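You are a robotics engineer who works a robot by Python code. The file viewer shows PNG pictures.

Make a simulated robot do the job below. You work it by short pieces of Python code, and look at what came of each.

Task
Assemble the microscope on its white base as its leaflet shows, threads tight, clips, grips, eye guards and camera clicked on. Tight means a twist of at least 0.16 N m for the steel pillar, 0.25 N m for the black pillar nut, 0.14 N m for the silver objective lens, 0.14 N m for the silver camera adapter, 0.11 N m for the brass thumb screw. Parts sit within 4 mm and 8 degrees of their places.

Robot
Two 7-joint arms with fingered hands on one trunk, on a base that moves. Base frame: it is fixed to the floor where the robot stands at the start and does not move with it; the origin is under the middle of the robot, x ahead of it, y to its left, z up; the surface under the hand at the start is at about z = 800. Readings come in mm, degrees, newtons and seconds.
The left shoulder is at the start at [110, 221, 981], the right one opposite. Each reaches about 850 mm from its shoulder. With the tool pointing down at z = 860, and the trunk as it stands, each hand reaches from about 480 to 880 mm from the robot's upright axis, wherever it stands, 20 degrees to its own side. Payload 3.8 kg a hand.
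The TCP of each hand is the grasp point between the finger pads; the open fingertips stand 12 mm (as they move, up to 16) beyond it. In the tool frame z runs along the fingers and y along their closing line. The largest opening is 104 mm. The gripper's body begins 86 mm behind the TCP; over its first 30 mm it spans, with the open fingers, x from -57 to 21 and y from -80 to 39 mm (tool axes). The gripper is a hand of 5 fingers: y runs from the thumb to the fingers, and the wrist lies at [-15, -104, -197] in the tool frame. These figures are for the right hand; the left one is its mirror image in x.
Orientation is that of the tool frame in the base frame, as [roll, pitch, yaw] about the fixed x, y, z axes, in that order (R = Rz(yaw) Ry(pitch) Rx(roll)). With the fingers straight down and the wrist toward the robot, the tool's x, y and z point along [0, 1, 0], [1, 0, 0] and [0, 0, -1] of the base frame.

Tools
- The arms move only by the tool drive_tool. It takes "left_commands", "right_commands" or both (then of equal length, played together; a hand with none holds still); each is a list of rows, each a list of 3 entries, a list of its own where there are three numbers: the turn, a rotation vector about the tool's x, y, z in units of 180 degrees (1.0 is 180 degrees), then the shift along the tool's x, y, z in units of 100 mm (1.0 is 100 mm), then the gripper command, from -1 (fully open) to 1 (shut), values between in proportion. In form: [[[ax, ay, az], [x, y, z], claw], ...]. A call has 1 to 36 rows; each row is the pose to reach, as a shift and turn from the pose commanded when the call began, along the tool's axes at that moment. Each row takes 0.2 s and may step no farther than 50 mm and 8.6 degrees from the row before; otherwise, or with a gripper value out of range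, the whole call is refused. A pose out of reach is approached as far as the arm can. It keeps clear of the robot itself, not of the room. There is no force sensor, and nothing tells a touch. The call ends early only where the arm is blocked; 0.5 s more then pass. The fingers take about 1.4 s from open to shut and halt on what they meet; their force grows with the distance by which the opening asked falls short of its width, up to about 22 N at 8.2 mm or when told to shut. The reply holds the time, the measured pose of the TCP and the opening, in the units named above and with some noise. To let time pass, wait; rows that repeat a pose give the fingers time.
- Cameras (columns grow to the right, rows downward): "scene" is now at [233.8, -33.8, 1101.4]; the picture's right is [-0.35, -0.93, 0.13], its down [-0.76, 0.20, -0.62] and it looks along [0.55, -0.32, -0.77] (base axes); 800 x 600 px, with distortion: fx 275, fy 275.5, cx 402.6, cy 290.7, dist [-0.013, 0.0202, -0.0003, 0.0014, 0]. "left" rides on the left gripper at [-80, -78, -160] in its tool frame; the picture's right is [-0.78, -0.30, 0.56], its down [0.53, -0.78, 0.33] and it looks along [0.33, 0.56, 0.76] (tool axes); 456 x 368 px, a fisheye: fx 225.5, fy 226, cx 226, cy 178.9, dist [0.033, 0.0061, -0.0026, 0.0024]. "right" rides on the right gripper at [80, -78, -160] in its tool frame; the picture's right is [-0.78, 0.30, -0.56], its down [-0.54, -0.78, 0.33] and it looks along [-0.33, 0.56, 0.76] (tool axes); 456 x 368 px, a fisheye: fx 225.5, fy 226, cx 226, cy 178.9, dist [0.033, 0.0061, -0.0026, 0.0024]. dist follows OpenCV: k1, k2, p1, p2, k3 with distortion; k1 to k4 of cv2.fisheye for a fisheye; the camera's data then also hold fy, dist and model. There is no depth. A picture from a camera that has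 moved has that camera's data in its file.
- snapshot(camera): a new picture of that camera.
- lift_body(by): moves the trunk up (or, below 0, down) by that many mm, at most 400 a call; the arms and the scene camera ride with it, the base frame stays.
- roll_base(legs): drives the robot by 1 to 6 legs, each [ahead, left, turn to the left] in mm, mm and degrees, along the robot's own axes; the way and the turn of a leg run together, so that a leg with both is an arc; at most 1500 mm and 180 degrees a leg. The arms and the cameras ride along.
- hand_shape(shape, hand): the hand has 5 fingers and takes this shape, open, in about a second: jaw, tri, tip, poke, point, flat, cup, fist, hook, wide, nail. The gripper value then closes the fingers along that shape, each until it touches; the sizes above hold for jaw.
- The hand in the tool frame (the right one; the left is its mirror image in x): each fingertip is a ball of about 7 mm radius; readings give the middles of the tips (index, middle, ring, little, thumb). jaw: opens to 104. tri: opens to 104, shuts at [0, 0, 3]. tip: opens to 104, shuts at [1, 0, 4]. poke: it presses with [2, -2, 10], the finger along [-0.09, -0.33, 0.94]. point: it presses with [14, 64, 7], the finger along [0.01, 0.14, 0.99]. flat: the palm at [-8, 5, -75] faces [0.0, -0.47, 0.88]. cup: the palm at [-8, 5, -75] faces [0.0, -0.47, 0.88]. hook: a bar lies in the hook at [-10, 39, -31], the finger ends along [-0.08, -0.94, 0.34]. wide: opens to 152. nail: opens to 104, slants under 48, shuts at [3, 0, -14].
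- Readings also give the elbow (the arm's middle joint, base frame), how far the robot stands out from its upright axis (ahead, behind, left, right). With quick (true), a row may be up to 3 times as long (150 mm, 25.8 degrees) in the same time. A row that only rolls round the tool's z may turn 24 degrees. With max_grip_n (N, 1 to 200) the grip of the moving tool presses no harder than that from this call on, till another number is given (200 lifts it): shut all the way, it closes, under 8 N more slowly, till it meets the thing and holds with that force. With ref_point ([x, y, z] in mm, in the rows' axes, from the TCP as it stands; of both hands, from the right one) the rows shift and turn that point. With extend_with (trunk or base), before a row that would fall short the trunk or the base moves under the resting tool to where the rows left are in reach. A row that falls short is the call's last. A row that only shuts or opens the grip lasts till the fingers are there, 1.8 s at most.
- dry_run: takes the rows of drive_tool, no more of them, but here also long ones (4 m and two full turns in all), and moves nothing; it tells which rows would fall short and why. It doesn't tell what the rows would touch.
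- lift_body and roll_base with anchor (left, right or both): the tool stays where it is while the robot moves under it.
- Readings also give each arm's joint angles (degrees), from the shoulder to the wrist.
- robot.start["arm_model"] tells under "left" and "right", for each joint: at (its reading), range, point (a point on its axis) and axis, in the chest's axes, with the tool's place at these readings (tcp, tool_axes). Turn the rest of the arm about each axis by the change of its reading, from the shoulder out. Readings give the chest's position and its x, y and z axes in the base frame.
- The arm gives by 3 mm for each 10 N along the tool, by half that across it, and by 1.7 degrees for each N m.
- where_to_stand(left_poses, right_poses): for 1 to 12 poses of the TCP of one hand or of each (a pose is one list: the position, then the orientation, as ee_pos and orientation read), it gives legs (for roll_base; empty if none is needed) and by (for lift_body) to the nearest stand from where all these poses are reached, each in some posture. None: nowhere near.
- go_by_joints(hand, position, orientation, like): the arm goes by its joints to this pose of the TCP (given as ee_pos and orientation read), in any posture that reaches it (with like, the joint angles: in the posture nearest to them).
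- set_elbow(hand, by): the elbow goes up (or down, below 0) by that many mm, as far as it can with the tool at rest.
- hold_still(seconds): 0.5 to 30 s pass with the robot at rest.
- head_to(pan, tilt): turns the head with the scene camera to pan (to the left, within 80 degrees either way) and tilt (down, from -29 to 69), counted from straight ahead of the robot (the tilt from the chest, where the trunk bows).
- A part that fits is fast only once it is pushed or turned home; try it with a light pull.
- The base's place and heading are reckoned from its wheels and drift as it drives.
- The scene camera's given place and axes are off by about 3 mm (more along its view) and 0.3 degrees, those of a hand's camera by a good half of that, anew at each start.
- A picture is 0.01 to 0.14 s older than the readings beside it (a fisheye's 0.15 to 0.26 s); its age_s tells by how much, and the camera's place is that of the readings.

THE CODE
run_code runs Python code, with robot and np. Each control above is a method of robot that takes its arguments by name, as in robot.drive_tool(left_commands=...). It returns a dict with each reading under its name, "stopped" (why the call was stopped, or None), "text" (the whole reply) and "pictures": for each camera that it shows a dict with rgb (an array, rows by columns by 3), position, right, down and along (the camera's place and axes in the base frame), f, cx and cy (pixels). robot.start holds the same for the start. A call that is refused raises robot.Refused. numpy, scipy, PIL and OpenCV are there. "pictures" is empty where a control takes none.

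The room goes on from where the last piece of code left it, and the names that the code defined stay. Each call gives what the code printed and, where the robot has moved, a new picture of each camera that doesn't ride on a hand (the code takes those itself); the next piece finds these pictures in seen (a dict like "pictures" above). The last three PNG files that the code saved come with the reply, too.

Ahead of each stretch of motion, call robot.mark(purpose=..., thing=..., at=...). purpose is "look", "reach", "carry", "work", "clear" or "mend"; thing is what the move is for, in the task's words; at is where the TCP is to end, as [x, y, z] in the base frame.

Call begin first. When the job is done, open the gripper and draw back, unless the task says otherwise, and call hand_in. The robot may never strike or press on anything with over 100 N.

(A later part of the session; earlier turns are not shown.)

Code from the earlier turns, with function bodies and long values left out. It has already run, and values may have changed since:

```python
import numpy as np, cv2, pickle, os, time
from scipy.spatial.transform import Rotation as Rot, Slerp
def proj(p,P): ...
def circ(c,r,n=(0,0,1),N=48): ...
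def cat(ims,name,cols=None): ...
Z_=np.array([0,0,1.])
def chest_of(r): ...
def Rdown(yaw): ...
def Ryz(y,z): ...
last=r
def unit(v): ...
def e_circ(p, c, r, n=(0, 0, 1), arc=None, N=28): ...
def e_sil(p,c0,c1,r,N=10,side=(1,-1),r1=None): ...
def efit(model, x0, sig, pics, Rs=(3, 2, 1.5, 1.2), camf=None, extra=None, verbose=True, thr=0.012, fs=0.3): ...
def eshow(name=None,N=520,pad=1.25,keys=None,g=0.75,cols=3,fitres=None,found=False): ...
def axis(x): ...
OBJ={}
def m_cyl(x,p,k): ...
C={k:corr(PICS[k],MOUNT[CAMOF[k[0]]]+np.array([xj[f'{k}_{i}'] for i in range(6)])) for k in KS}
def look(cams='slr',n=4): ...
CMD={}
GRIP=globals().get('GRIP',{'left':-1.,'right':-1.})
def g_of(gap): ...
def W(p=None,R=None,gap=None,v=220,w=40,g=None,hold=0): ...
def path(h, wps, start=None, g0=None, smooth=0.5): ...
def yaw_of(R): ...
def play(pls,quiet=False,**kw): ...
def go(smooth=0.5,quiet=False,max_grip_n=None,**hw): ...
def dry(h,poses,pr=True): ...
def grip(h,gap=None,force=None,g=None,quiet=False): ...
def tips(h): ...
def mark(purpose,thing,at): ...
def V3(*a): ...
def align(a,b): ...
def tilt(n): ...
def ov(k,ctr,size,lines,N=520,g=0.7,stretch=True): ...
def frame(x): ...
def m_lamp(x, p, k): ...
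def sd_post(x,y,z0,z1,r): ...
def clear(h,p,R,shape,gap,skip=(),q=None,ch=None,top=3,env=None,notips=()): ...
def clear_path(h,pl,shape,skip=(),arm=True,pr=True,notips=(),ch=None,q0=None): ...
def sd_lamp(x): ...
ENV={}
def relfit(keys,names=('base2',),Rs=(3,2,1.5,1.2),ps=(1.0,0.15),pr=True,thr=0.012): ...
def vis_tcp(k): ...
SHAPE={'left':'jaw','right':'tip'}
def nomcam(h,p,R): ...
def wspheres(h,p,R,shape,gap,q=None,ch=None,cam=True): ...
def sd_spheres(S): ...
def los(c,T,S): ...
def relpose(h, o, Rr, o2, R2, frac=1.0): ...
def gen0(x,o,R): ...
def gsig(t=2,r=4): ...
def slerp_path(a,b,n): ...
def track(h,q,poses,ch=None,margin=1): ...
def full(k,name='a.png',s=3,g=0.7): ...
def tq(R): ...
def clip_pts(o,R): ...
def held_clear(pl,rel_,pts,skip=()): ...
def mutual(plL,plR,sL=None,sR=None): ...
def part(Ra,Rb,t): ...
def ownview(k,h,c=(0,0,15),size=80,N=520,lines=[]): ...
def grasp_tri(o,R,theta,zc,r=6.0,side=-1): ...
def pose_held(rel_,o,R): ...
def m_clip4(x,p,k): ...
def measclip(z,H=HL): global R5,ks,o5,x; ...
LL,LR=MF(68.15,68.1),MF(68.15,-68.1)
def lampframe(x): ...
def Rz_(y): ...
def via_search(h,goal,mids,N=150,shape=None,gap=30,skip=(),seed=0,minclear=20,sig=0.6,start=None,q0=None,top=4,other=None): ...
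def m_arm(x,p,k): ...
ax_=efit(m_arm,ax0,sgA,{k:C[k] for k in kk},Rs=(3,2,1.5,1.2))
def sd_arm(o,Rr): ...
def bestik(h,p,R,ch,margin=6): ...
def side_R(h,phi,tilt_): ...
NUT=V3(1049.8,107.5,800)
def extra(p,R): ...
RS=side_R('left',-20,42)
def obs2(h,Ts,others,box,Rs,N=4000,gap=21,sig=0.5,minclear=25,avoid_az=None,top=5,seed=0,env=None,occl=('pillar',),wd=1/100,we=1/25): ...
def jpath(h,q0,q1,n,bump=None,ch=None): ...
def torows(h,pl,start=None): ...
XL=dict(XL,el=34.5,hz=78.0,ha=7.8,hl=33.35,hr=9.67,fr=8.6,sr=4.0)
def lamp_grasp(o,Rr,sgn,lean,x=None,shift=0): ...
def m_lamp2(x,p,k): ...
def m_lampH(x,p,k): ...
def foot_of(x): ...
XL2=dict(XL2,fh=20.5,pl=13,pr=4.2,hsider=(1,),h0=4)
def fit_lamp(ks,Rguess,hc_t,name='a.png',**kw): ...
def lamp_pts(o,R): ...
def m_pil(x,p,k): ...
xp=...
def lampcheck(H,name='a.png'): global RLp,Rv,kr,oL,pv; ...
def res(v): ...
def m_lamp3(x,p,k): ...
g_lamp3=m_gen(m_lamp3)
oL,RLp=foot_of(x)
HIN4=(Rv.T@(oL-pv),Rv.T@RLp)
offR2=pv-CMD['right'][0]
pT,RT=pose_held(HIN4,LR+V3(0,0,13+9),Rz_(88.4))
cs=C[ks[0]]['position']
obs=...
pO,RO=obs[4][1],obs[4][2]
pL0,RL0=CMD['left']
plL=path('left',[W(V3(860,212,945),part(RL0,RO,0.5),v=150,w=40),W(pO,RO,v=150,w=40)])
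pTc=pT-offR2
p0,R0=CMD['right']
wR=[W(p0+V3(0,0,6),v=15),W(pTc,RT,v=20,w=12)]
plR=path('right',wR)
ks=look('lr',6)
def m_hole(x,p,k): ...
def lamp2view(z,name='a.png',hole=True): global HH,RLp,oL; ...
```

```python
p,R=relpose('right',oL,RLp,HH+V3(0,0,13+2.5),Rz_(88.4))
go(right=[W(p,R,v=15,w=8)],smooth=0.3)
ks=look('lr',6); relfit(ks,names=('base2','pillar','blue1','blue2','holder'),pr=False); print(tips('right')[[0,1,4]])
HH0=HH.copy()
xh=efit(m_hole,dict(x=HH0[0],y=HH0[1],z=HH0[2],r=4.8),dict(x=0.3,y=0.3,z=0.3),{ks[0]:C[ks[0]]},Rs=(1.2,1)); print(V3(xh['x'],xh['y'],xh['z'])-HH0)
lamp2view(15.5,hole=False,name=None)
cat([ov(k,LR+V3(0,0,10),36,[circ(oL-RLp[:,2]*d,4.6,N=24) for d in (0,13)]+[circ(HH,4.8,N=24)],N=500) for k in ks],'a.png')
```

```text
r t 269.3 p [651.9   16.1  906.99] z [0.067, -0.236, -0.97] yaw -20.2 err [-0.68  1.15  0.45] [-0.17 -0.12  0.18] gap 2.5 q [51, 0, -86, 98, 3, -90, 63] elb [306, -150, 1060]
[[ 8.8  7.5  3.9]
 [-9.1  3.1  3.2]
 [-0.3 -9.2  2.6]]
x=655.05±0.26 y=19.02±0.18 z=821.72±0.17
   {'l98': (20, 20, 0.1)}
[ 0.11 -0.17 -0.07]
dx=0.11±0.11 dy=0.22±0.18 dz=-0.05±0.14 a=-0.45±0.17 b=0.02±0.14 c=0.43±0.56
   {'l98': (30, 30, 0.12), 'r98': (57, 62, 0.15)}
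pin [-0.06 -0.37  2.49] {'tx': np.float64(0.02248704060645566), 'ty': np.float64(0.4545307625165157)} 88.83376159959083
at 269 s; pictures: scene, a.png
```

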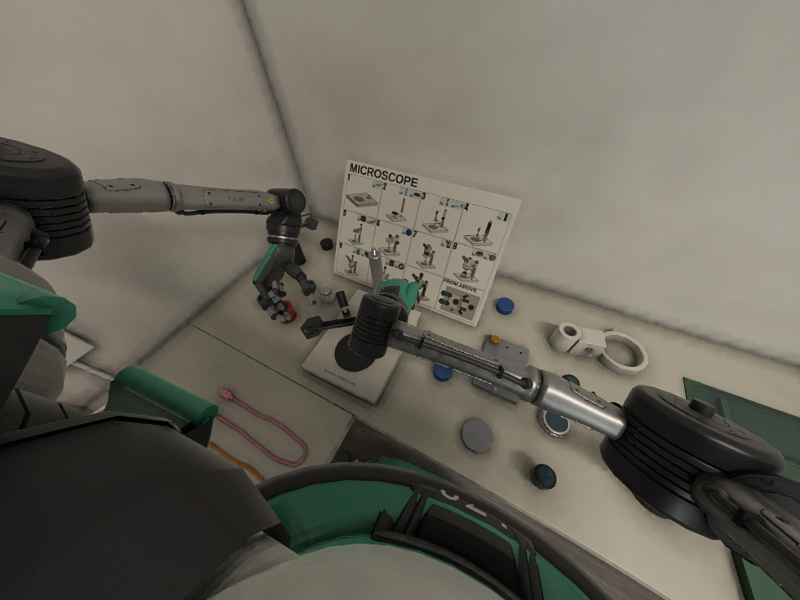

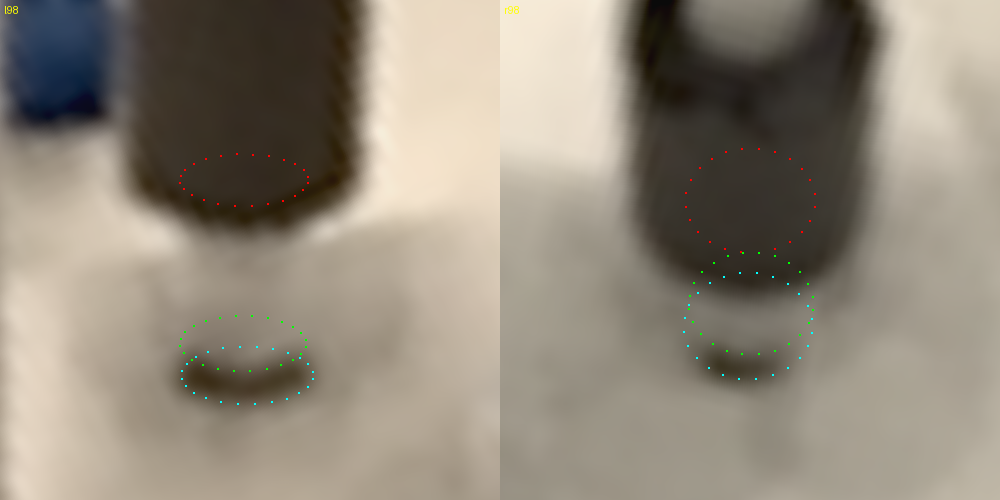

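```python
p,R=CMD['right']; p=p+V3(0.1,0.28,0)
play({'right':[(p-V3(0,0,d),R,1) for d in (0.8,2.0,3.2,4.5)]})
ks=look('lr',6); relfit(ks,names=('base2','pillar','blue1','blue2','holder'),pr=False); print(tips('right')[[0,1,4]])
lamp2view(11,hole=False,name=None)
cat([ov(k,LR+V3(0,0,10),36,[circ(oL-RLp[:,2]*d,4.6,N=24) for d in (0,13)]+[circ(HH,4.8,N=24)],N=400) for k in ks],'a.png')
```

```text
r t 270.6 p [654.2   15.62 903.29] z [0.067, -0.236, -0.97] yaw -20.2 err [1.52 0.39 1.25] [-0.17 -0.12  0.18] gap 2.5 q [52, 0, -86, 97, 3, -90, 64] elb [307, -150, 1059]
[[ 8.8  7.5  3.9]
 [-9.1  3.1  3.2]
 [-0.3 -9.2  2.6]]
dx=0.06±0.11 dy=0.43±0.17 dz=0.02±0.13 a=-0.56±0.16 b=-0.14±0.14 c=0.24±0.56
   {'l99': (30, 30, 0.1), 'r99': (57, 62, 0.16)}
pin [ 0.13 -0.33 -1.92] {'tx': np.float64(-0.14522744176602148), 'ty': np.float64(0.5641133541145804)} 88.6388399598588
at 271 s; pictures: scene, a.png
```

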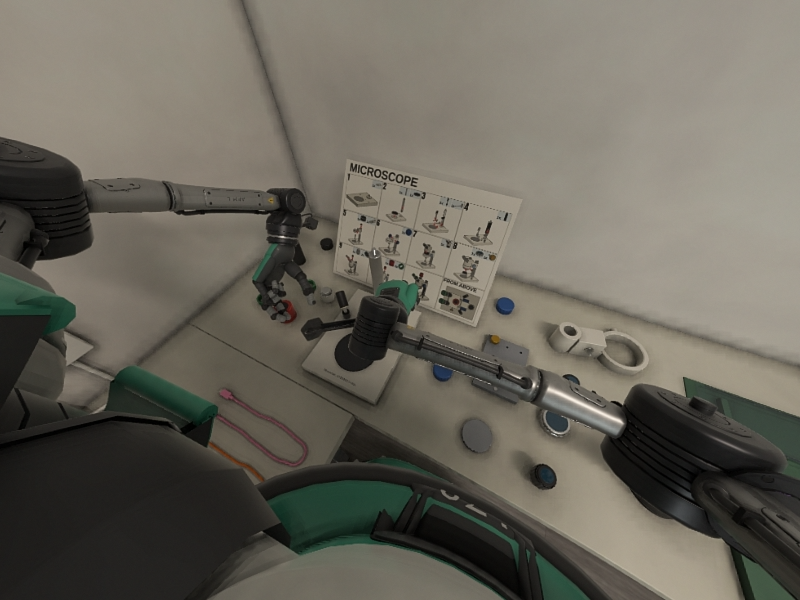

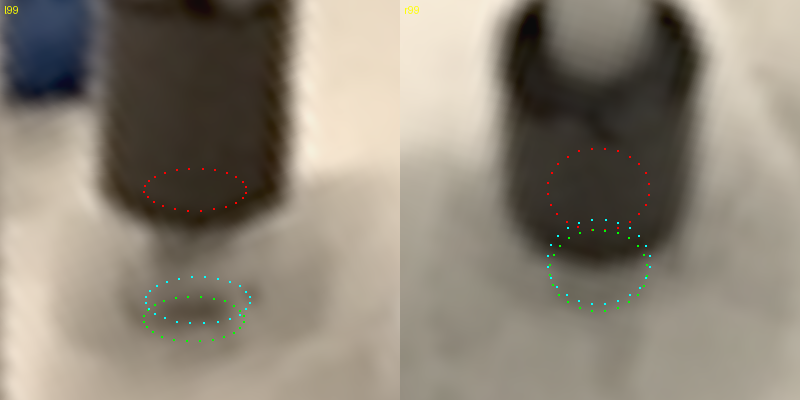

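```python
p,R=CMD['right']
play({'right':[(p-V3(0,0,d),R,1) for d in (2,4.5,7,9,10.3)]})
ks=look('lr',6); relfit(ks,names=('base2','pillar','blue1','blue2','holder'),pr=False); print(tips('right')[[0,1,4]])
lamp2view(1,hole=False,name=None); print(oL-HH)
cat([ov(k,LR+V3(0,0,10),36,[circ(HH,8.6,N=24)],N=400) for k in ks]+[ov(ks[0],LL+V3(0,0,10),36,[circ(LL,8.6,N=24)],N=400)],'a.png')
```

```text
r t 272.0 p [652.8   15.61 893.79] z [0.065, -0.235, -0.97] yaw -20.2 err [0.12 0.38 2.05] [-0.13 -0.03  0.16] gap 2.3 q [51, 0, -87, 96, 2, -89, 65] elb [302, -150, 1061]
[[ 8.6  9.3  5.6]
 [-9.1  3.1  3.2]
 [ 0.3 -7.8  1. ]]
dx=0.34±0.12 dy=0.15±0.18 dz=-0.21±0.14 a=-0.36±0.16 b=0.15±0.14 c=-0.57±0.64
   {'l100': (30, 30, 0.11), 'r100': (55, 62, 0.17)}
pin [ -0.17  -0.29 -12.18] {'tx': np.float64(0.15456740506887465), 'ty': np.float64(0.3604612240224234)} 87.8308439281238
[-0.13 -0.21  0.82]
at 272 s; pictures: scene, a.png
```

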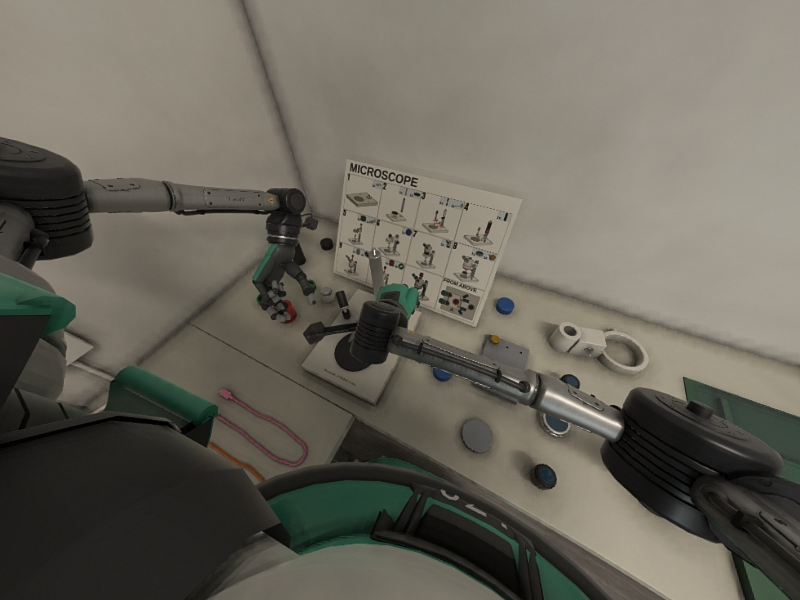

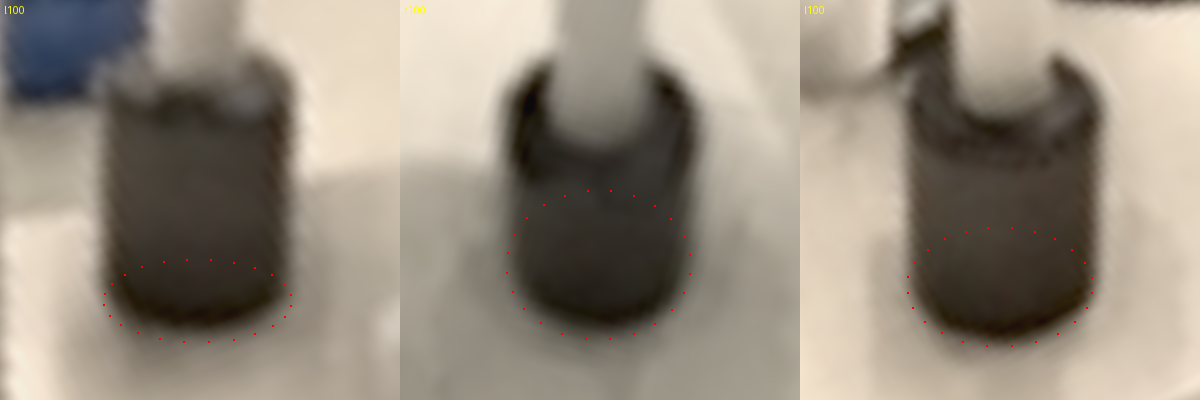

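```python
ENV['lampR']=sd_lamp(dict(XL,x=LR[0],y=LR[1],z=822.6,yaw=88.4))
OBJ['lampR']=(m_lamp,dict(XL,x=LR[0]+0.1,y=LR[1]-0.3,z=822.6,yaw=88),None,None)
def m_tube(x,p,k):
    E=m_cyl(x,p,k); on=lambda s,d=1:x.get(s+k,x.get(s+k[0],x.get(s,d)))
    if not on('bot'): E.pop(1)
    if on('bore',0): E.append(e_circ(p,V3(x['x'],x['y'],x['z'])+axis(x)*x['h'],x['ri'],axis(x),N=16))
    return E
kk=('l82','s81','s93','r82','r96','s65')
xs=efit(m_tube,dict(x=1018.8,y=197.9,z=799,h=119,r=17,ri=13,ns=12,botl=0,borel=1),dict(x=3,y=3,z=1,h=2,r=0.5,ri=1),{k:C[k] for k in ('l82','s93','r82','s65','s0','s1')},Rs=(4,2.5,1.5,1.2))
eshow('a.png',N=380,cols=3)
cat([ov(k,NUT+V3(0,0,10),70,[circ(NUT,18),circ(NUT+V3(0,0,18),18)],N=400) for k in ('l82','s93','r96','s65')],'b.png')
```

```text
x=1020.79±0.23 y=198.50±0.09 z=797.81±0.18 h=119.46±0.18 r=17.45±0.07 ri=12.76±0.21
   {'l82': (30, 54, 0.76), 's93': (43, 52, 0.22), 'r82': (52, 52, 0.16), 's65': (52, 52, 0.08), 's0': (52, 52, 0.12), 's1': (52, 52, 0.11)}
at 272 s; pictures: a.png, b.png
```

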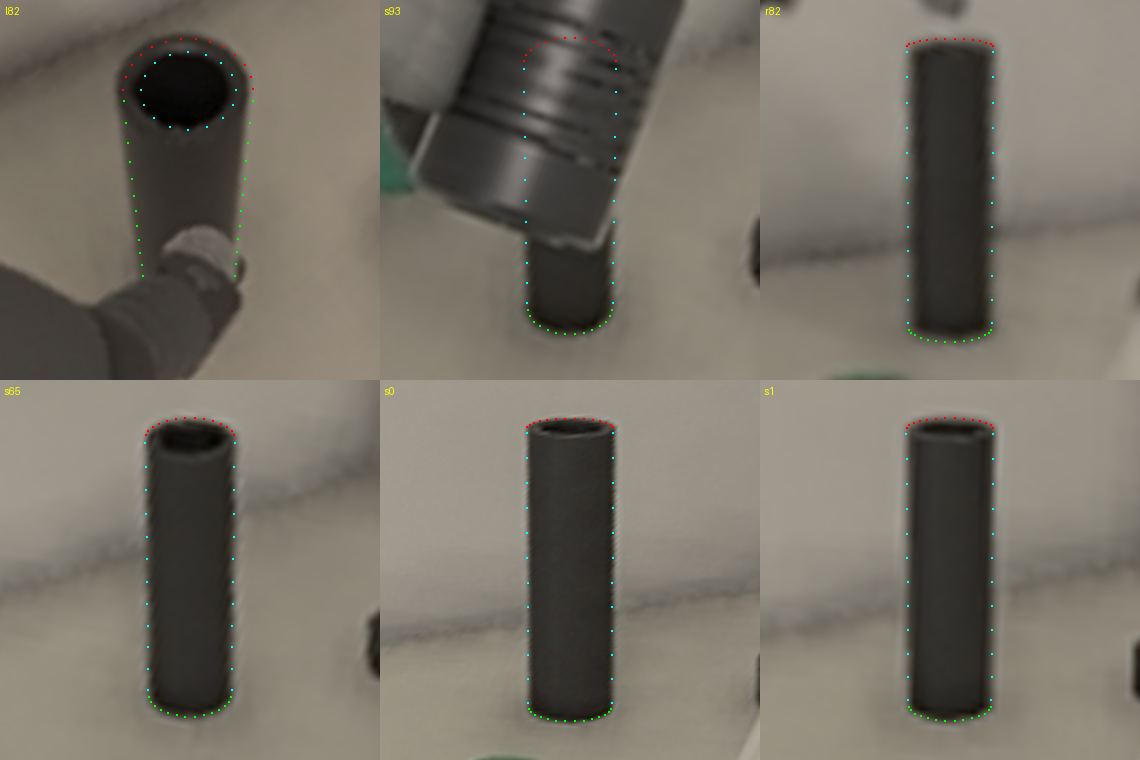

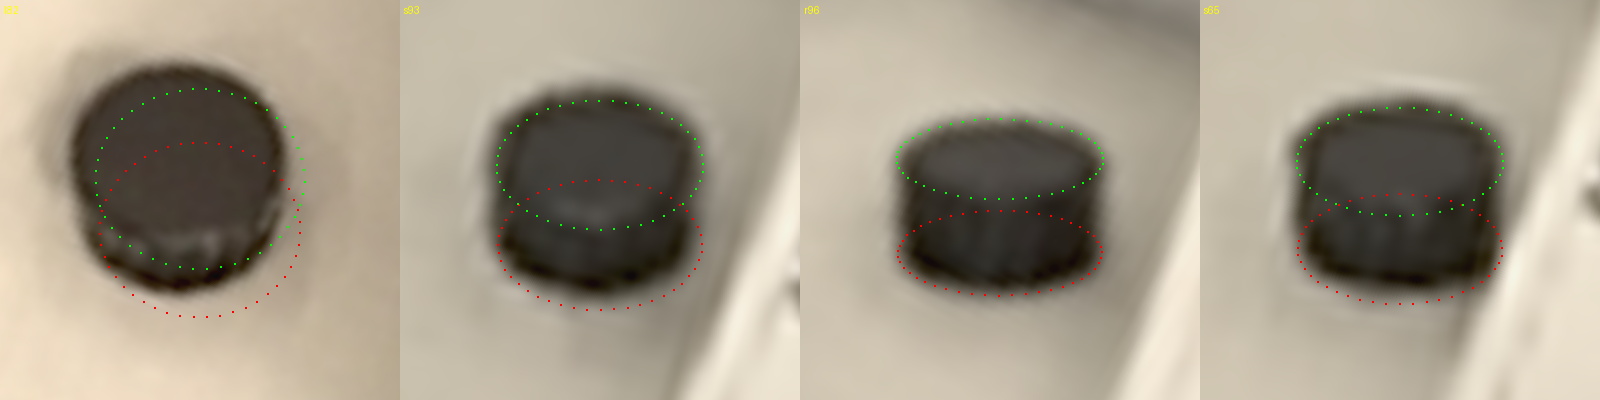

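```python
SLV=V3(1020.8,198.5,798); OBJ['sleeve']=(m_tube,xs,None,None); ENV['sleeve']=sd_post(1020.8,198.5,798,917.5,17.5)
PT=V3(740.6,28.4,1010)
SG=SLV+V3(0,0,102)
ch=chest_of(last)
hiS=V3(PT[0],PT[1],1030+102); loS=V3(PT[0],PT[1],832+102)
othS=np.vstack([wspheres('left',p,RS,'tri',35,q=bestik('left',p,RS,ch)[1]) for p in (hiS,(hiS+loS)/2,loS)])
othHi=wspheres('left',hiS,RS,'tri',35,q=bestik('left',hiS,RS,ch)[1]); print('scene los',los(cs,PT+V3(0,0,10),othHi))
ao,aR=frame(ax_)
pA,RA=ao+aR@V3(56,0,49),Ryz(-aR[:,1],-Z_); print(yaw_of(RA))
Rmid=[Rdown(50),Rdown(110)]
def obs3(h,T,other,box,Rc,sig,N=6000,gap=44,minclear=30,top=5,cost=None,seed=0):
    rng=np.random.default_rng(seed); out=[]; envo=dict(ENV,other=sd_spheres(other)); ch=chest_of(last)
    for i in range(N):
        R=Rot.from_rotvec(rng.normal(size=3)*sig).as_matrix()@part(Rc[0],Rc[1],rng.uniform()); p=rng.uniform(box[0],box[1])
        c=nomcam(h,p,R); cp=c['position']; v=T-cp; d=np.linalg.norm(v)
        if v@c['along']<0.6*d: continue
        uv=proj(c,T[None])[0]
        if not(45<uv[0]<411 and 45<uv[1]<323 and np.hypot(*(uv-[226,179]))<190): continue
        if los(cp,T,wspheres(h,p,R,SHAPE[h],gap,cam=False))<25: continue
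        if clear(h,p,R,SHAPE[h],gap,env=envo,top=1)[0][0]<minclear: continue
        el=np.degrees(np.arcsin(-v[2]/d)); az=np.degrees(np.arctan2(-v[1],-v[0]))
        out.append((cost(p,R,az,el,d),p,R,az,el,d,uv))
    out.sort(key=lambda t:t[0]); res=[]
    for sc,p,R,az,el,d,uv in out[:60]:
        q,e=track(h,np.array(last[h+'_joint angles']),slerp_path(CMD[h],(p,R),5),margin=3)
        if e>1: continue
        cl=clear(h,p,R,SHAPE[h],gap,env=envo,q=q,top=1)[0]
        if cl[0]<minclear: continue
        res.append((p,R)); print(len(res)-1,round(sc,1),p.round(),'z',R[:,2].round(2),'yaw',round(yaw_of(R)),'az el d',int(az),int(el),int(d),uv.round(),cl,q.round())
        if len(res)>=top: break
    return res
obs=obs3('right',PT+V3(0,0,10),othS,((500,-260,900),(720,-60,1020)),Rmid,0.2,cost=lambda p,R,az,el,d:d/100+abs(el)/40+abs(az+100)/40+(1+R[2,2])*8+np.linalg.norm(p[:2]-[570,-170])/100)
```

```text
scene los 28.806062045931583
145.11138981716496
0 4.8 [ 588. -126.  903.] z [-0.17  0.05 -0.98] yaw 90 az el d -130 9 320 [403. 128.] (42.9, 'leaflet', 'wrist') [ 72.  10. -82.  56. 111. -90. -88.]
1 4.8 [ 637. -134.  920.] z [-0.1  0.  -1. ] yaw 84 az el d -126 13 298 [365. 101.] (34.9, 'leaflet', 'wrist') [ 74.   4. -79.  47. 107. -87. -86.]
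2 4.8 [ 601. -150.  928.] z [-0.08 -0.06 -1.  ] yaw 91 az el d -129 13 331 [388. 132.] (56.2, 'leaflet', 'tipT') [ 75.  13. -82.  61. 107. -88. -87.]
3 4.8 [660. -91. 908.] z [-0.21 -0.16 -0.97] yaw 90 az el d -126 18 221 [395. 106.] (33.5, 'other', 'middle') [ 76. -19. -80.  19.  97. -93. -91.]
4 4.8 [ 604. -172.  931.] z [-0.2  -0.08 -0.98] yaw 96 az el d -122 15 336 [396. 120.] (31.8, 'leaflet', 'wrist') [ 77.   2. -81.  40. 105. -99. -96.]
at 272 s; pictures: none, as the robot has not moved
```

```python
pW,RW=V3(595,-150,935),Rdown(92)
p,R=CMD['right']
print(clear('right',p,R,'tri',44,top=3))
wR=[W(p-R[:,2]*42,v=60),W(V3(635,-30,965),part(R,RW,0.2),v=150),W(pW,RW,v=150,gap=80)]
plR=path('right',wR,g0=g_of(44),smooth=0.5); a=clear_path('right',plR,'tri')
preS=SG-RS[:,2]*42; pL0,RL0=CMD['left']
plL=path('left',[W(V3(860,215,950),part(RL0,RS,0.5),v=160,w=40),W(SG-RS[:,2]*75,RS,v=160,w=40),W(preS,gap=56,v=90)])
b=clear_path('left',plL,'tri'); mutual(plL,plR)
if a[1][0]>10 and b[0][0]>10:
    mark('clear','lamp',p-R[:,2]*42)
    grip('right',gap=44)
    mark('reach','sleeve',SG)
    play({'left':plL,'right':plR})
    ks=look('slr',6); relfit([ks[0]],names=('base2','holder','ep2','blue1','arm','pillar')); relfit([ks[2]],names=('base2','pillar','blue1','holder'))
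    cat([full(k,None,2) for k in ks[1:]],'a.png')
```

```text
[(13.0, 'lampR', 'index'), (33.9, 'pillar', 'index'), (56.0, 'base', 'tipT')]
right clear [(9.5, 'lampR', 'tipM', 2), (33.6, 'pillar', 'middle', 3), (57.0, 'leaflet', 'tipT', 20), (58.2, 'clipR', 'tipI', 0), (58.6, 'base', 'tipT', 0)] ik 0.1 rows 21
left clear [(21.4, 'sleeve', 'tipI', 16), (42.7, 'cam', 'index', 0), (46.0, 'lampL', 'tipT', 0), (67.3, 'leaflet', 'cam', 0), (67.4, 'desk', 'tipI', 0)] ik 0.0 rows 17
mutual (150.7, 0, (np.int64(21), np.int64(1)))
r t 273.7 p [653.1   15.61 893.49] z [0.065, -0.235, -0.97] yaw -20.2 err [0.42 0.38 1.75] [-0.13 -0.03  0.16] gap 44.2 q [51, 0, -87, 96, 2, -88, 65] elb [302, -150, 1061]
l t 278.2 p [990.77 209.71 926.39] z [0.698, -0.252, -0.67] yaw 70.1 err [-0.7   0.54 -1.71] [0.03 0.09 0.11] gap 56.8 q [92, 71, -124, 98, -154, 78, 4] elb [701, 411, 1237]
r t 278.2 p [ 592.98 -149.91  936.09] z [-0.002, 0.009, -1.0] yaw 92.2 err [-2.02  0.09  1.09] [0.5  0.12 0.2 ] gap 80.7 q [70, 16, -73, 66, 103, -89, -89] elb [281, -242, 1148]
s101 [-0.39  0.85 -0.28  0.09  0.01 -0.01] n 344 / 418 med 0.18
r101 [-0.87 -1.47  3.19 -0.6   0.45  0.64] n 138 / 243 med 0.21
at 278 s; pictures: scene, a.png
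```

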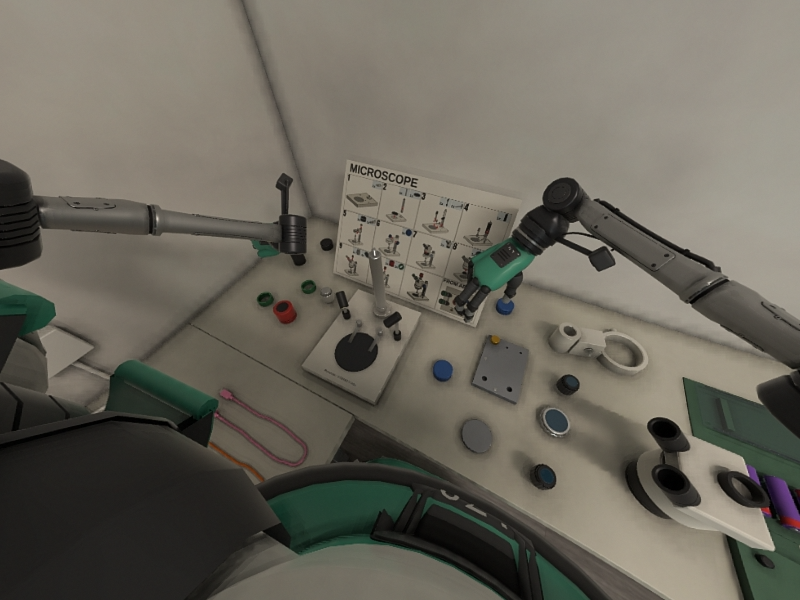

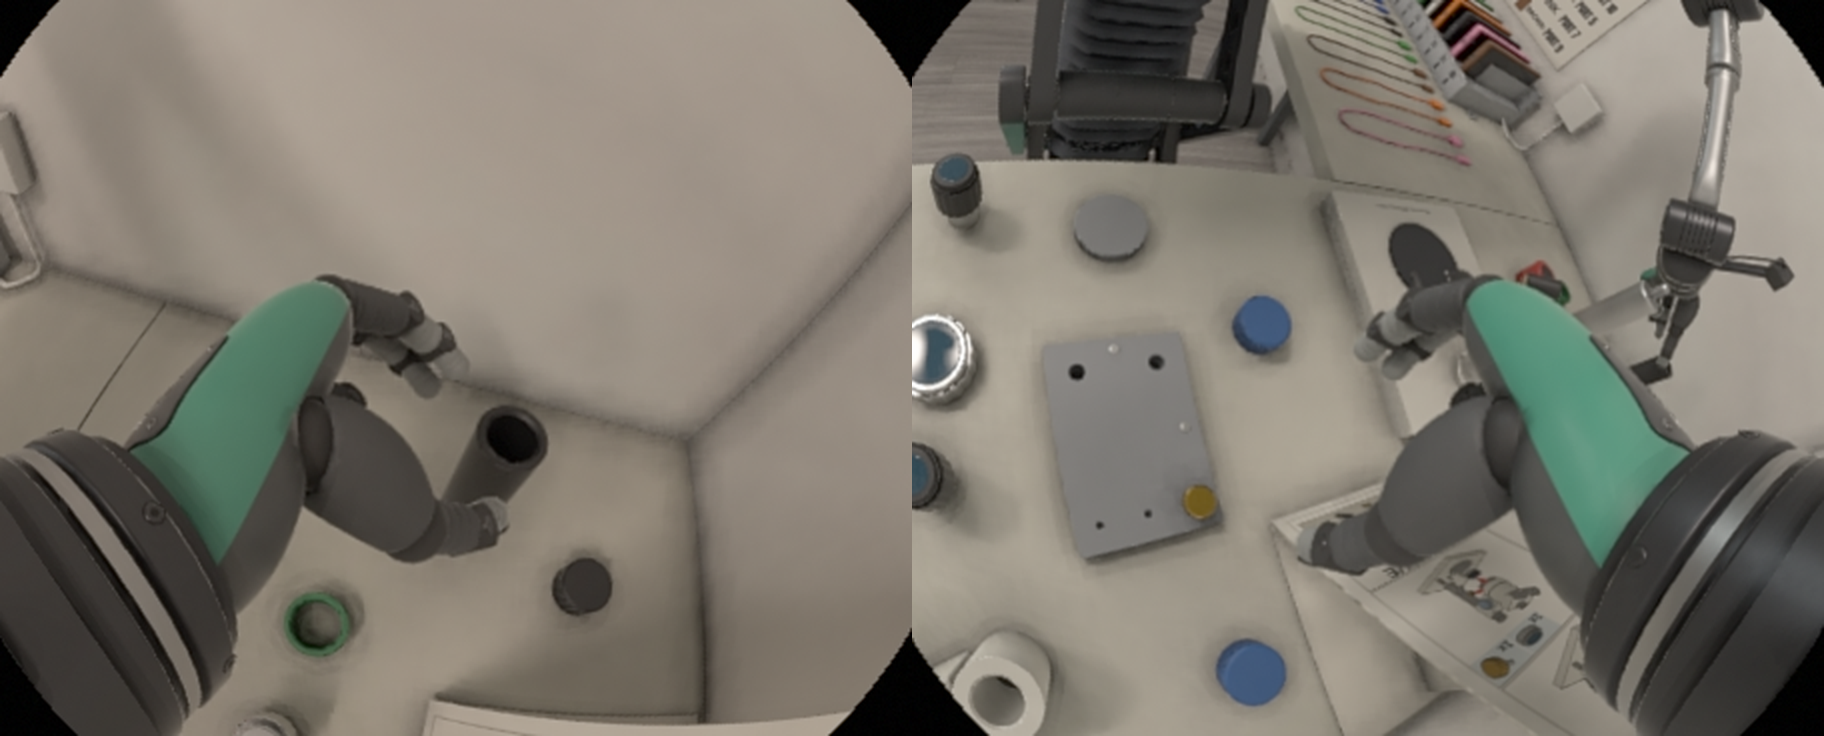

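```python
kl=ks[1]
x=efit(m_tube,dict(xs,botl=0,borel=1),dict(x=2,y=2,z=1),{kl:C[kl]},Rs=(3,2,1.2)); eshow('a.png',N=400)
pv,Rv=vis_tcp(kl); off=pv-CMD['left'][0]; print(off)
top=V3(x['x'],x['y'],x['z']+x['h'])
SGc=top-V3(0,0,17)-RS@V3(0,-0.3,2.6)-off
print(SGc,clear('left',SGc,RS,'tri',50))
go(left=[W(SGc,RS,gap=50,v=50)],smooth=0.4)
kl=look('l',4)[0]; x=efit(m_tube,dict(x,ns=0),dict(x=2,y=2,z=1),{kl:C[kl]},Rs=(3,2,1.2)); eshow('b.png',N=400,pad=2.5)
pv,Rv=vis_tcp(kl); print('axis in tool',Rv.T@(V3(x['x'],x['y'],x['z']+x['h']-17)-pv),tips('left')[[0,1,4]])
```

```text
x=1019.51±0.37 y=200.43±0.16 z=799.69±0.53
   {'l101': (51, 54, 0.18)}
[ 0.81  1.68 -1.75]
[1016.99  199.7   905.64] [(7.6, 'sleeve', 'tipI'), (74.2, 'wall', 'index'), (85.9, 'leaflet', 'thumb')]
l t 279.7 p [1016.34  198.15  904.49] z [0.699, -0.252, -0.669] yaw 70.2 err [-0.65 -1.55 -1.15] [0.   0.   0.21] gap 51.1 q [89, 65, -123, 89, -153, 74, 6] elb [712, 384, 1224]
x=1019.80±0.39 y=199.29±0.22 z=799.95±0.59
   {'l102': (29, 30, 0.22)}
axis in tool [-1.44 -0.43  3.44] [[ -9.1  32.8   4. ]
 [  8.8  33.3   3.8]
 [  0.3 -33.4   3.3]]
at 280 s; pictures: scene, a.png, b.png
```

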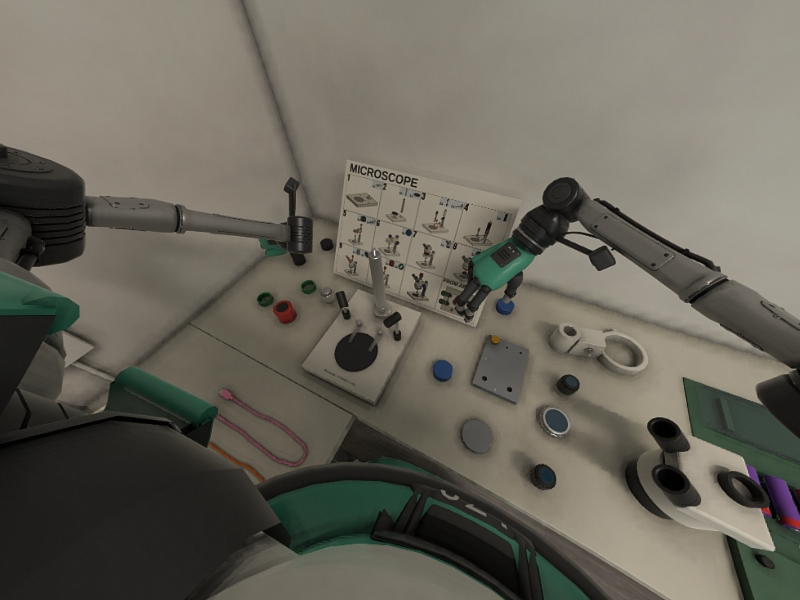

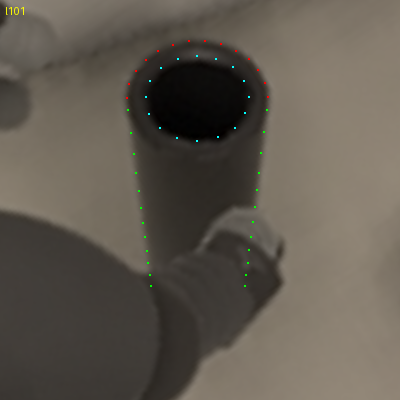

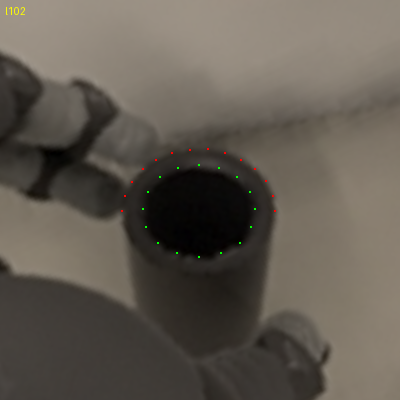

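```python
grip('left',force=12); print(tips('left')[[0,1,4]])
p,R=CMD['left']
mark('carry','sleeve',V3(PT[0],PT[1],934))
go(left=[W(p+V3(0,0,10),v=30),W(p+V3(-6,0,45),v=80)],smooth=0.4); print(tips('left')[[0,1,4]])
ks=look('slr',6); relfit([ks[0]],names=('base2','holder','ep2','blue1','arm','pillar'),pr=False); relfit([ks[2]],names=('base2','pillar','blue1','holder'),pr=False)
c=SLV+V3(-6,0,45)
cat([ov(k,c+V3(0,0,60),200,[circ(c,17.4),circ(c+V3(0,0,119),17.4)],N=500) for k in ks],'a.png')
```

```text
l t 281.4 p [1016.04  198.25  904.49] z [0.698, -0.252, -0.67] yaw 70.1 err [-0.95 -1.45 -1.15] [0.1  0.07 0.08] gap 27.9 q [89, 65, -123, 89, -153, 74, 6] elb [712, 384, 1224]
[[ -8.7  20.8   3.5]
 [  7.6  21.3   4.3]
 [  0.1 -23.5   3.6]]
l t 283.2 p [1010.33  200.12  950.09] z [0.698, -0.252, -0.67] yaw 70.1 err [-0.66  0.42 -0.55] [0.1  0.07 0.08] gap 27.9 q [94, 70, -121, 96, -152, 78, 0] elb [701, 410, 1241]
[[ -8.7  20.8   3.5]
 [  9.5  21.3   3.8]
 [  0.1 -23.5   3.6]]
at 283 s; pictures: scene, a.png
```

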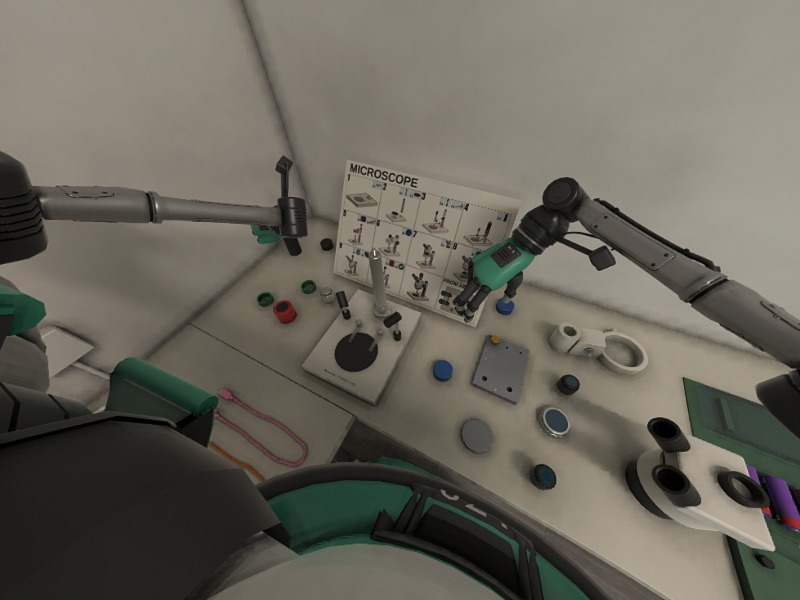

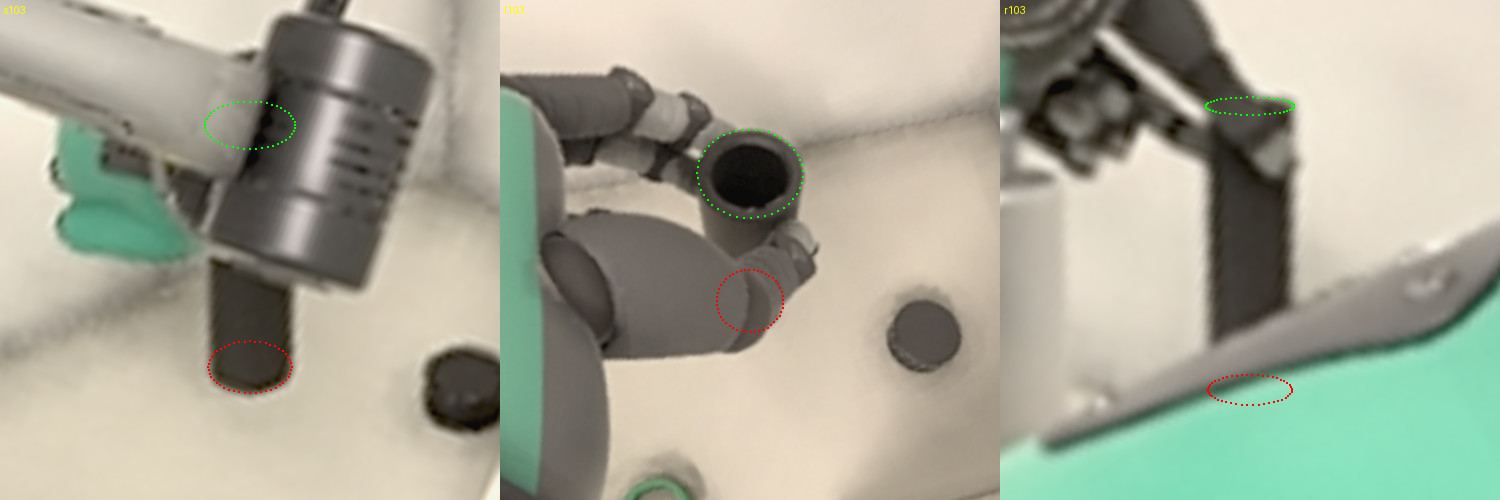

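```python
ENV.pop('sleeve',None); OBJ.pop('sleeve',None)
p,R=CMD['left']; dS=(SLV+V3(-6,0,45))-p      # sleeve foot relative to the commanded TCP
tgt=V3(PT[0],PT[1],1032)-dS
wL=[W(V3(930,170,1070),v=220),W(V3(800,70,tgt[2]+8),v=200),W(tgt+V3(0,0,4),v=120),W(tgt,v=40)]
plL=path('left',wL); a=clear_path('left',plL,'tri')
SIN=(R.T@dS,R.T@np.eye(3))
def slv_pts(o,R): return np.array([o+R@V3(17*np.cos(t),17*np.sin(t),w) for t in np.arange(8)*np.pi/4 for w in (0,40,80)])
held_clear(plL,SIN,slv_pts); mutual(plL,[CMD['right']+(GRIP['right'],)])
lo=V3(PT[0],PT[1],832)-dS
t=dry('left',plL+slerp_path((tgt,R),(lo,R),6))
if 'every row' in t and a[0][0]>15:
    play({'left':plL})
    ks=look('slr',6); relfit([ks[0]],names=('base2','holder','ep2','blue1','arm','pillar')); relfit([ks[2]],names=('base2','pillar','blue1','holder'))
    c=V3(PT[0],PT[1],1032)
    cat([ov(k,c+V3(0,0,30),200,[circ(c,17.4),circ(c+V3(0,0,119),17.4),circ(PT,12.4)],N=500) for k in ks],'a.png')
```

```text
left clear [(93.4, 'wall', 'middle', 0), (99.6, 'pillar', 'tipM', 14), (114.6, 'leaflet', 'thumb', 0), (136.3, 'g2', 'little', 0), (138.3, 'lampL', 'wrist', 0)] ik 0.1 rows 15
held [(11.5, 'pillar', 12), (50.4, 'desk', 0), (71.8, 'nut', 0), (80.5, 'g2', 1)]
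mutual (189.2, 14, (np.int64(19), np.int64(80)))
left dry: every row is in reach
l t 286.5 p [ 736.04   27.95 1138.29] z [0.699, -0.253, -0.669] yaw 70.1 err [-0.75 -1.64 -1.35] [ 0.   -0.    0.11] gap 27.8 q [133, 32, -127, 125, -99, 111, 29] elb [677, 253, 1406]
s104 [-0.53  0.78 -0.03  0.09  0.01 -0.02] n 345 / 418 med 0.17
r104 [-0.23  1.15  1.2   0.11  0.13  0.06] n 138 / 243 med 0.18
at 286 s; pictures: scene, a.png
```

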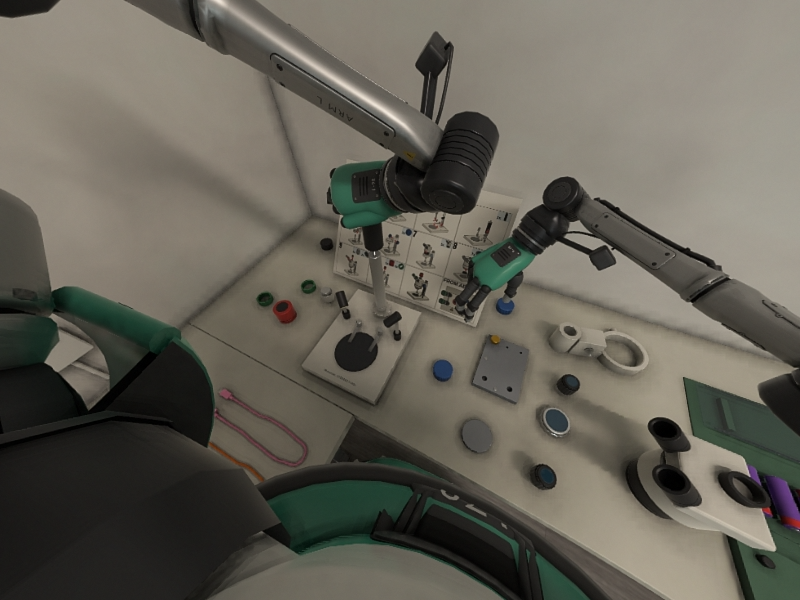

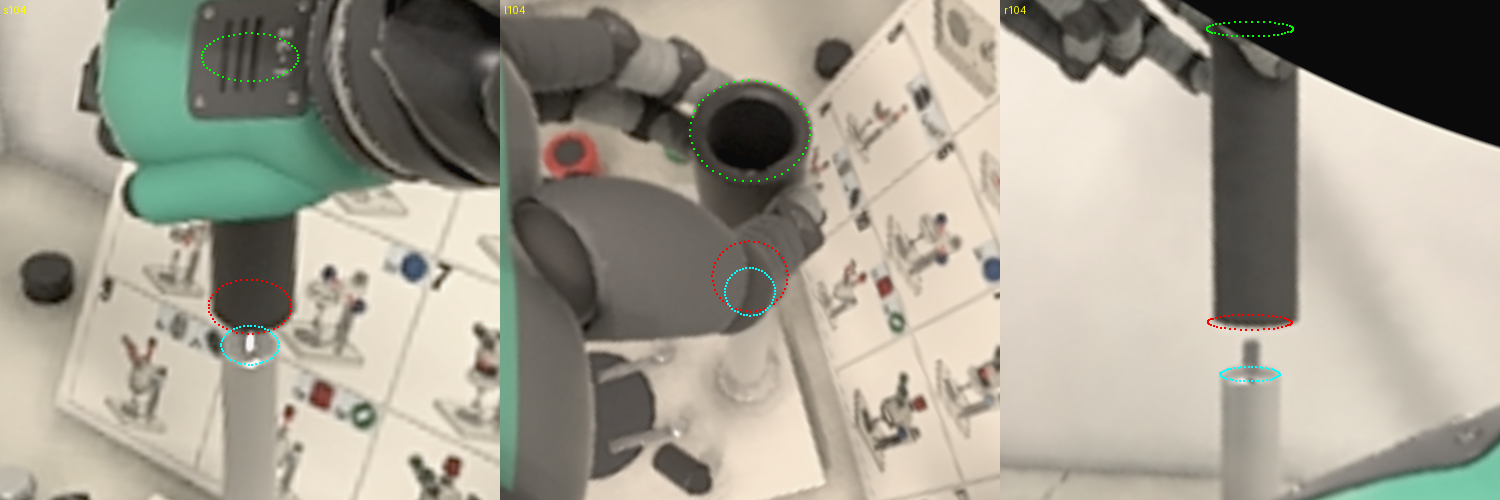

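```python
def m_rod(x,p,k):
    on=lambda s,d=1:x.get(s+k,x.get(s+k[0],x.get(s,d))); n=axis(x); c=V3(x['x'],x['y'],x['z']); E=[]
    a,b=on('rng')
    if b>a: E.append(e_sil(p,c+n*a,c+n*b,x['r'],N=int(on('N',14)),side=on('side',(1,-1))))
    if on('bot',0): E.append(e_circ(p,c,x['r'],n,arc=on('botarc',(-55,55)),N=14))
    if on('top',0): E.append(e_circ(p,c+n*x['h'],x['r'],n,arc=on('toparc','far'),N=20))
    if on('bore',0): E.append(e_circ(p,c+n*x['h'],x['ri'],n,N=16))
    return E
def slv_meas(z,name='a.png'):
    global ks,xs2,xp2
    ks=look('slr',6); relfit([ks[0]],names=('base2','holder','ep2','blue1','arm','pillar'),pr=False); relfit([ks[2]],names=('base2','pillar','blue1','holder'),pr=False); relfit([ks[1]],names=('base2','lampR','cam'),pr=False)
    P={k:C[k] for k in (ks[0],ks[2])}
    xp2=efit(m_rod,dict(x=PT[0],y=PT[1],z=1010,r=12.4,tx=0.17,ty=0.07,rng=(-60,-12),rngs=(-70,-22)),dict(x=1,y=1,r=0.3),P,Rs=(2,1.2,1))
    xs2=efit(m_rod,dict(x=PT[0],y=PT[1],z=z,r=17.4,h=119,ri=12.8,tx=0,ty=0,rng=(3,85),rngs=(3,42),rngl=(0,0),bot=1,botl=0,topl=1,borel=1),dict(x=3,y=3,z=2,tx=1.5,ty=1.5,r=0.3),{k:C[k] for k in ks},Rs=(4,2,1.2,1))
    eshow(name,N=450); print('offset',xs2['x']-xp2['x'],xs2['y']-xp2['y'],xs2['z']-1010)
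slv_meas(1032)
```

```text
x=740.90±0.15 y=28.76±0.12 r=12.28±0.08
   {'s105': (28, 28, 0.08), 'r105': (24, 28, 0.06)}
x=742.62±0.18 y=26.90±0.12 z=1033.29±0.18 r=17.59±0.06 tx=-1.49±0.13 ty=-0.18±0.09
   {'s105': (35, 35, 0.1), 'l105': (25, 26, 0.29), 'r105': (35, 35, 0.15)}
offset 1.7235619876369128 -1.8537516088110877 23.29060250550765
at 286 s; pictures: a.png
```

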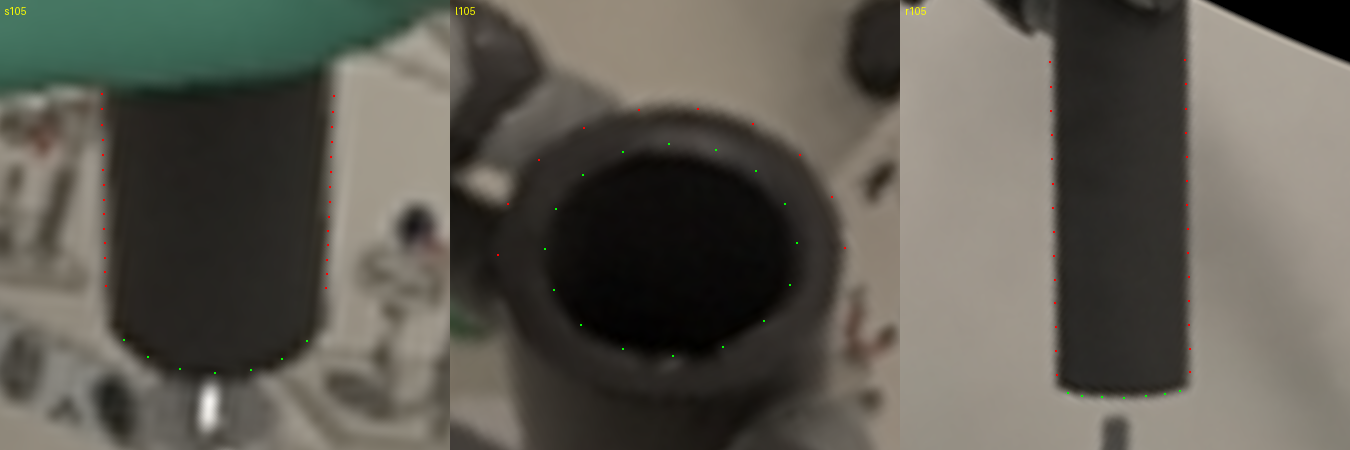

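```python
x=efit(m_rod,dict(xs2),dict(x=3,y=3,z=2,tx=1.5,ty=1.5,r=0.3),{k:C[k] for k in (ks[0],ks[2])},Rs=(2,1.2,1))
o=V3(x['x'],x['y'],x['z']); n=unit(0.7*axis(x)+0.3*axis(xs2)); npil=axis(xp)
p,R=relpose('left',o,np.eye(3),V3(xp2['x'],xp2['y'],1014),align(n,npil))
go(left=[W(p+V3(0,0,12),R,v=20,w=8),W(p,v=25)],smooth=0.3)
def slv_meas(z,name='a.png'):
    global ks,xs2,xp2
    ks=look('sr',6); relfit([ks[0]],names=('base2','holder','ep2','blue1','arm'),pr=False); relfit([ks[1]],names=('base2','blue1','holder'),pr=False)
    P={k:C[k] for k in ks}
    xp2=efit(m_rod,dict(x=PT[0],y=PT[1],z=1010,r=12.3,tx=0.17,ty=0.07,rng=(-60,min(-6,z-1016)),rngs=(-80,min(-22,z-1040))),dict(x=1,y=1),P,Rs=(2,1.2,1))
    xs2=efit(m_rod,dict(x=PT[0],y=PT[1],z=z,r=17.55,h=119,tx=0,ty=0,rng=(3,85),rngs=(3,42),bot=1),dict(x=2,y=2,z=2,tx=1.5,ty=1.5),P,Rs=(3,2,1.2,1))
    eshow(name,N=450); print('offset',xs2['x']-xp2['x'],xs2['y']-xp2['y'],xs2['z']-1010)
slv_meas(1014)
```

```text
x=742.23±0.23 y=27.03±0.19 z=1033.36±0.19 r=17.58±0.06 tx=-0.81±0.38 ty=-0.45±0.40
   {'s105': (35, 35, 0.11), 'r105': (35, 35, 0.04)}
l t 288.0 p [ 737.42   30.86 1120.39] z [0.686, -0.258, -0.681] yaw 70.1 err [-0.23 -1.28  0.04] [-0.02 -0.07  0.12] gap 27.8 q [134, 30, -131, 126, -98, 106, 30] elb [674, 252, 1410]
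x=741.10±0.15 y=28.83±0.12
   {'s106': (28, 28, 0.09), 'r106': (27, 28, 0.05)}
x=740.42±0.23 y=29.72±0.20 z=1014.17±0.23 tx=0.48±0.39 ty=0.16±0.41
   {'s106': (35, 35, 0.08), 'r106': (34, 35, 0.07)}
offset -0.6843893620035715 0.8828625032510118 4.172625814226649
at 288 s; pictures: scene, a.png
```

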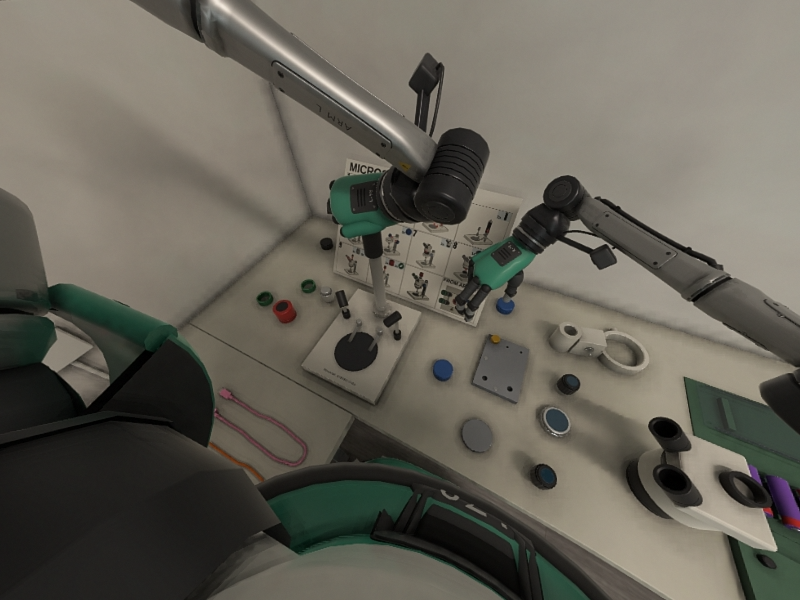

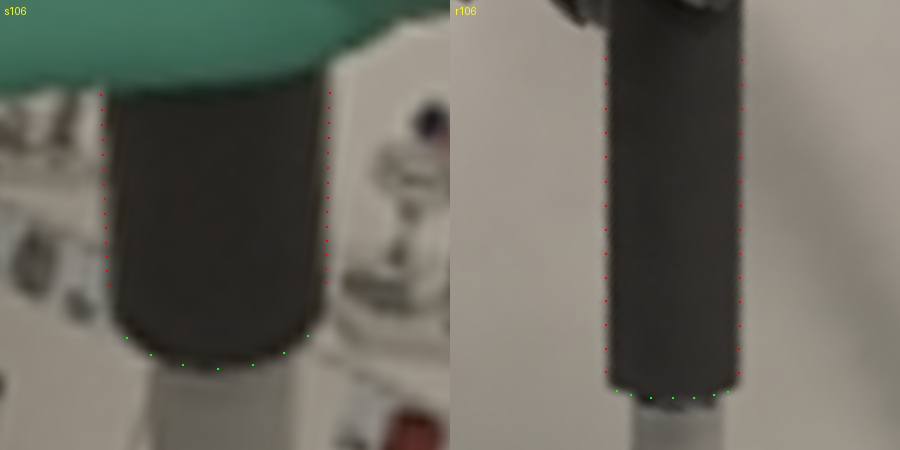

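```python
p,R=CMD['left']; p=p+V3(0.6,-0.75,0)
play({'left':[(p-V3(0,0,d),R,1) for d in (0.5,2,3.5,5,6.5,8)]})
slv_meas(1006); print(tips('left')[[0,1,4]])
```

```text
l t 289.5 p [ 739.32   31.27 1112.39] z [0.686, -0.258, -0.681] yaw 70.1 err [ 1.06 -0.12  0.04] [-0.02 -0.07  0.12] gap 28.2 q [133, 30, -132, 126, -99, 106, 31] elb [672, 246, 1409]
x=740.92±0.15 y=28.67±0.12
   {'s107': (28, 28, 0.11), 'r107': (25, 28, 0.07)}
x=741.41±0.25 y=28.67±0.21 z=1006.84±0.21 tx=0.48±0.42 ty=-0.10±0.44
   {'s107': (35, 35, 0.12), 'r107': (35, 35, 0.04)}
offset 0.49079894448505 0.0038498190595745996 -3.1594586935350435
[[ -8.2  20.2   3.8]
 [  9.5  19.7   3.9]
 [  0.1 -23.5   3.6]]
at 290 s; pictures: scene, a.png
```

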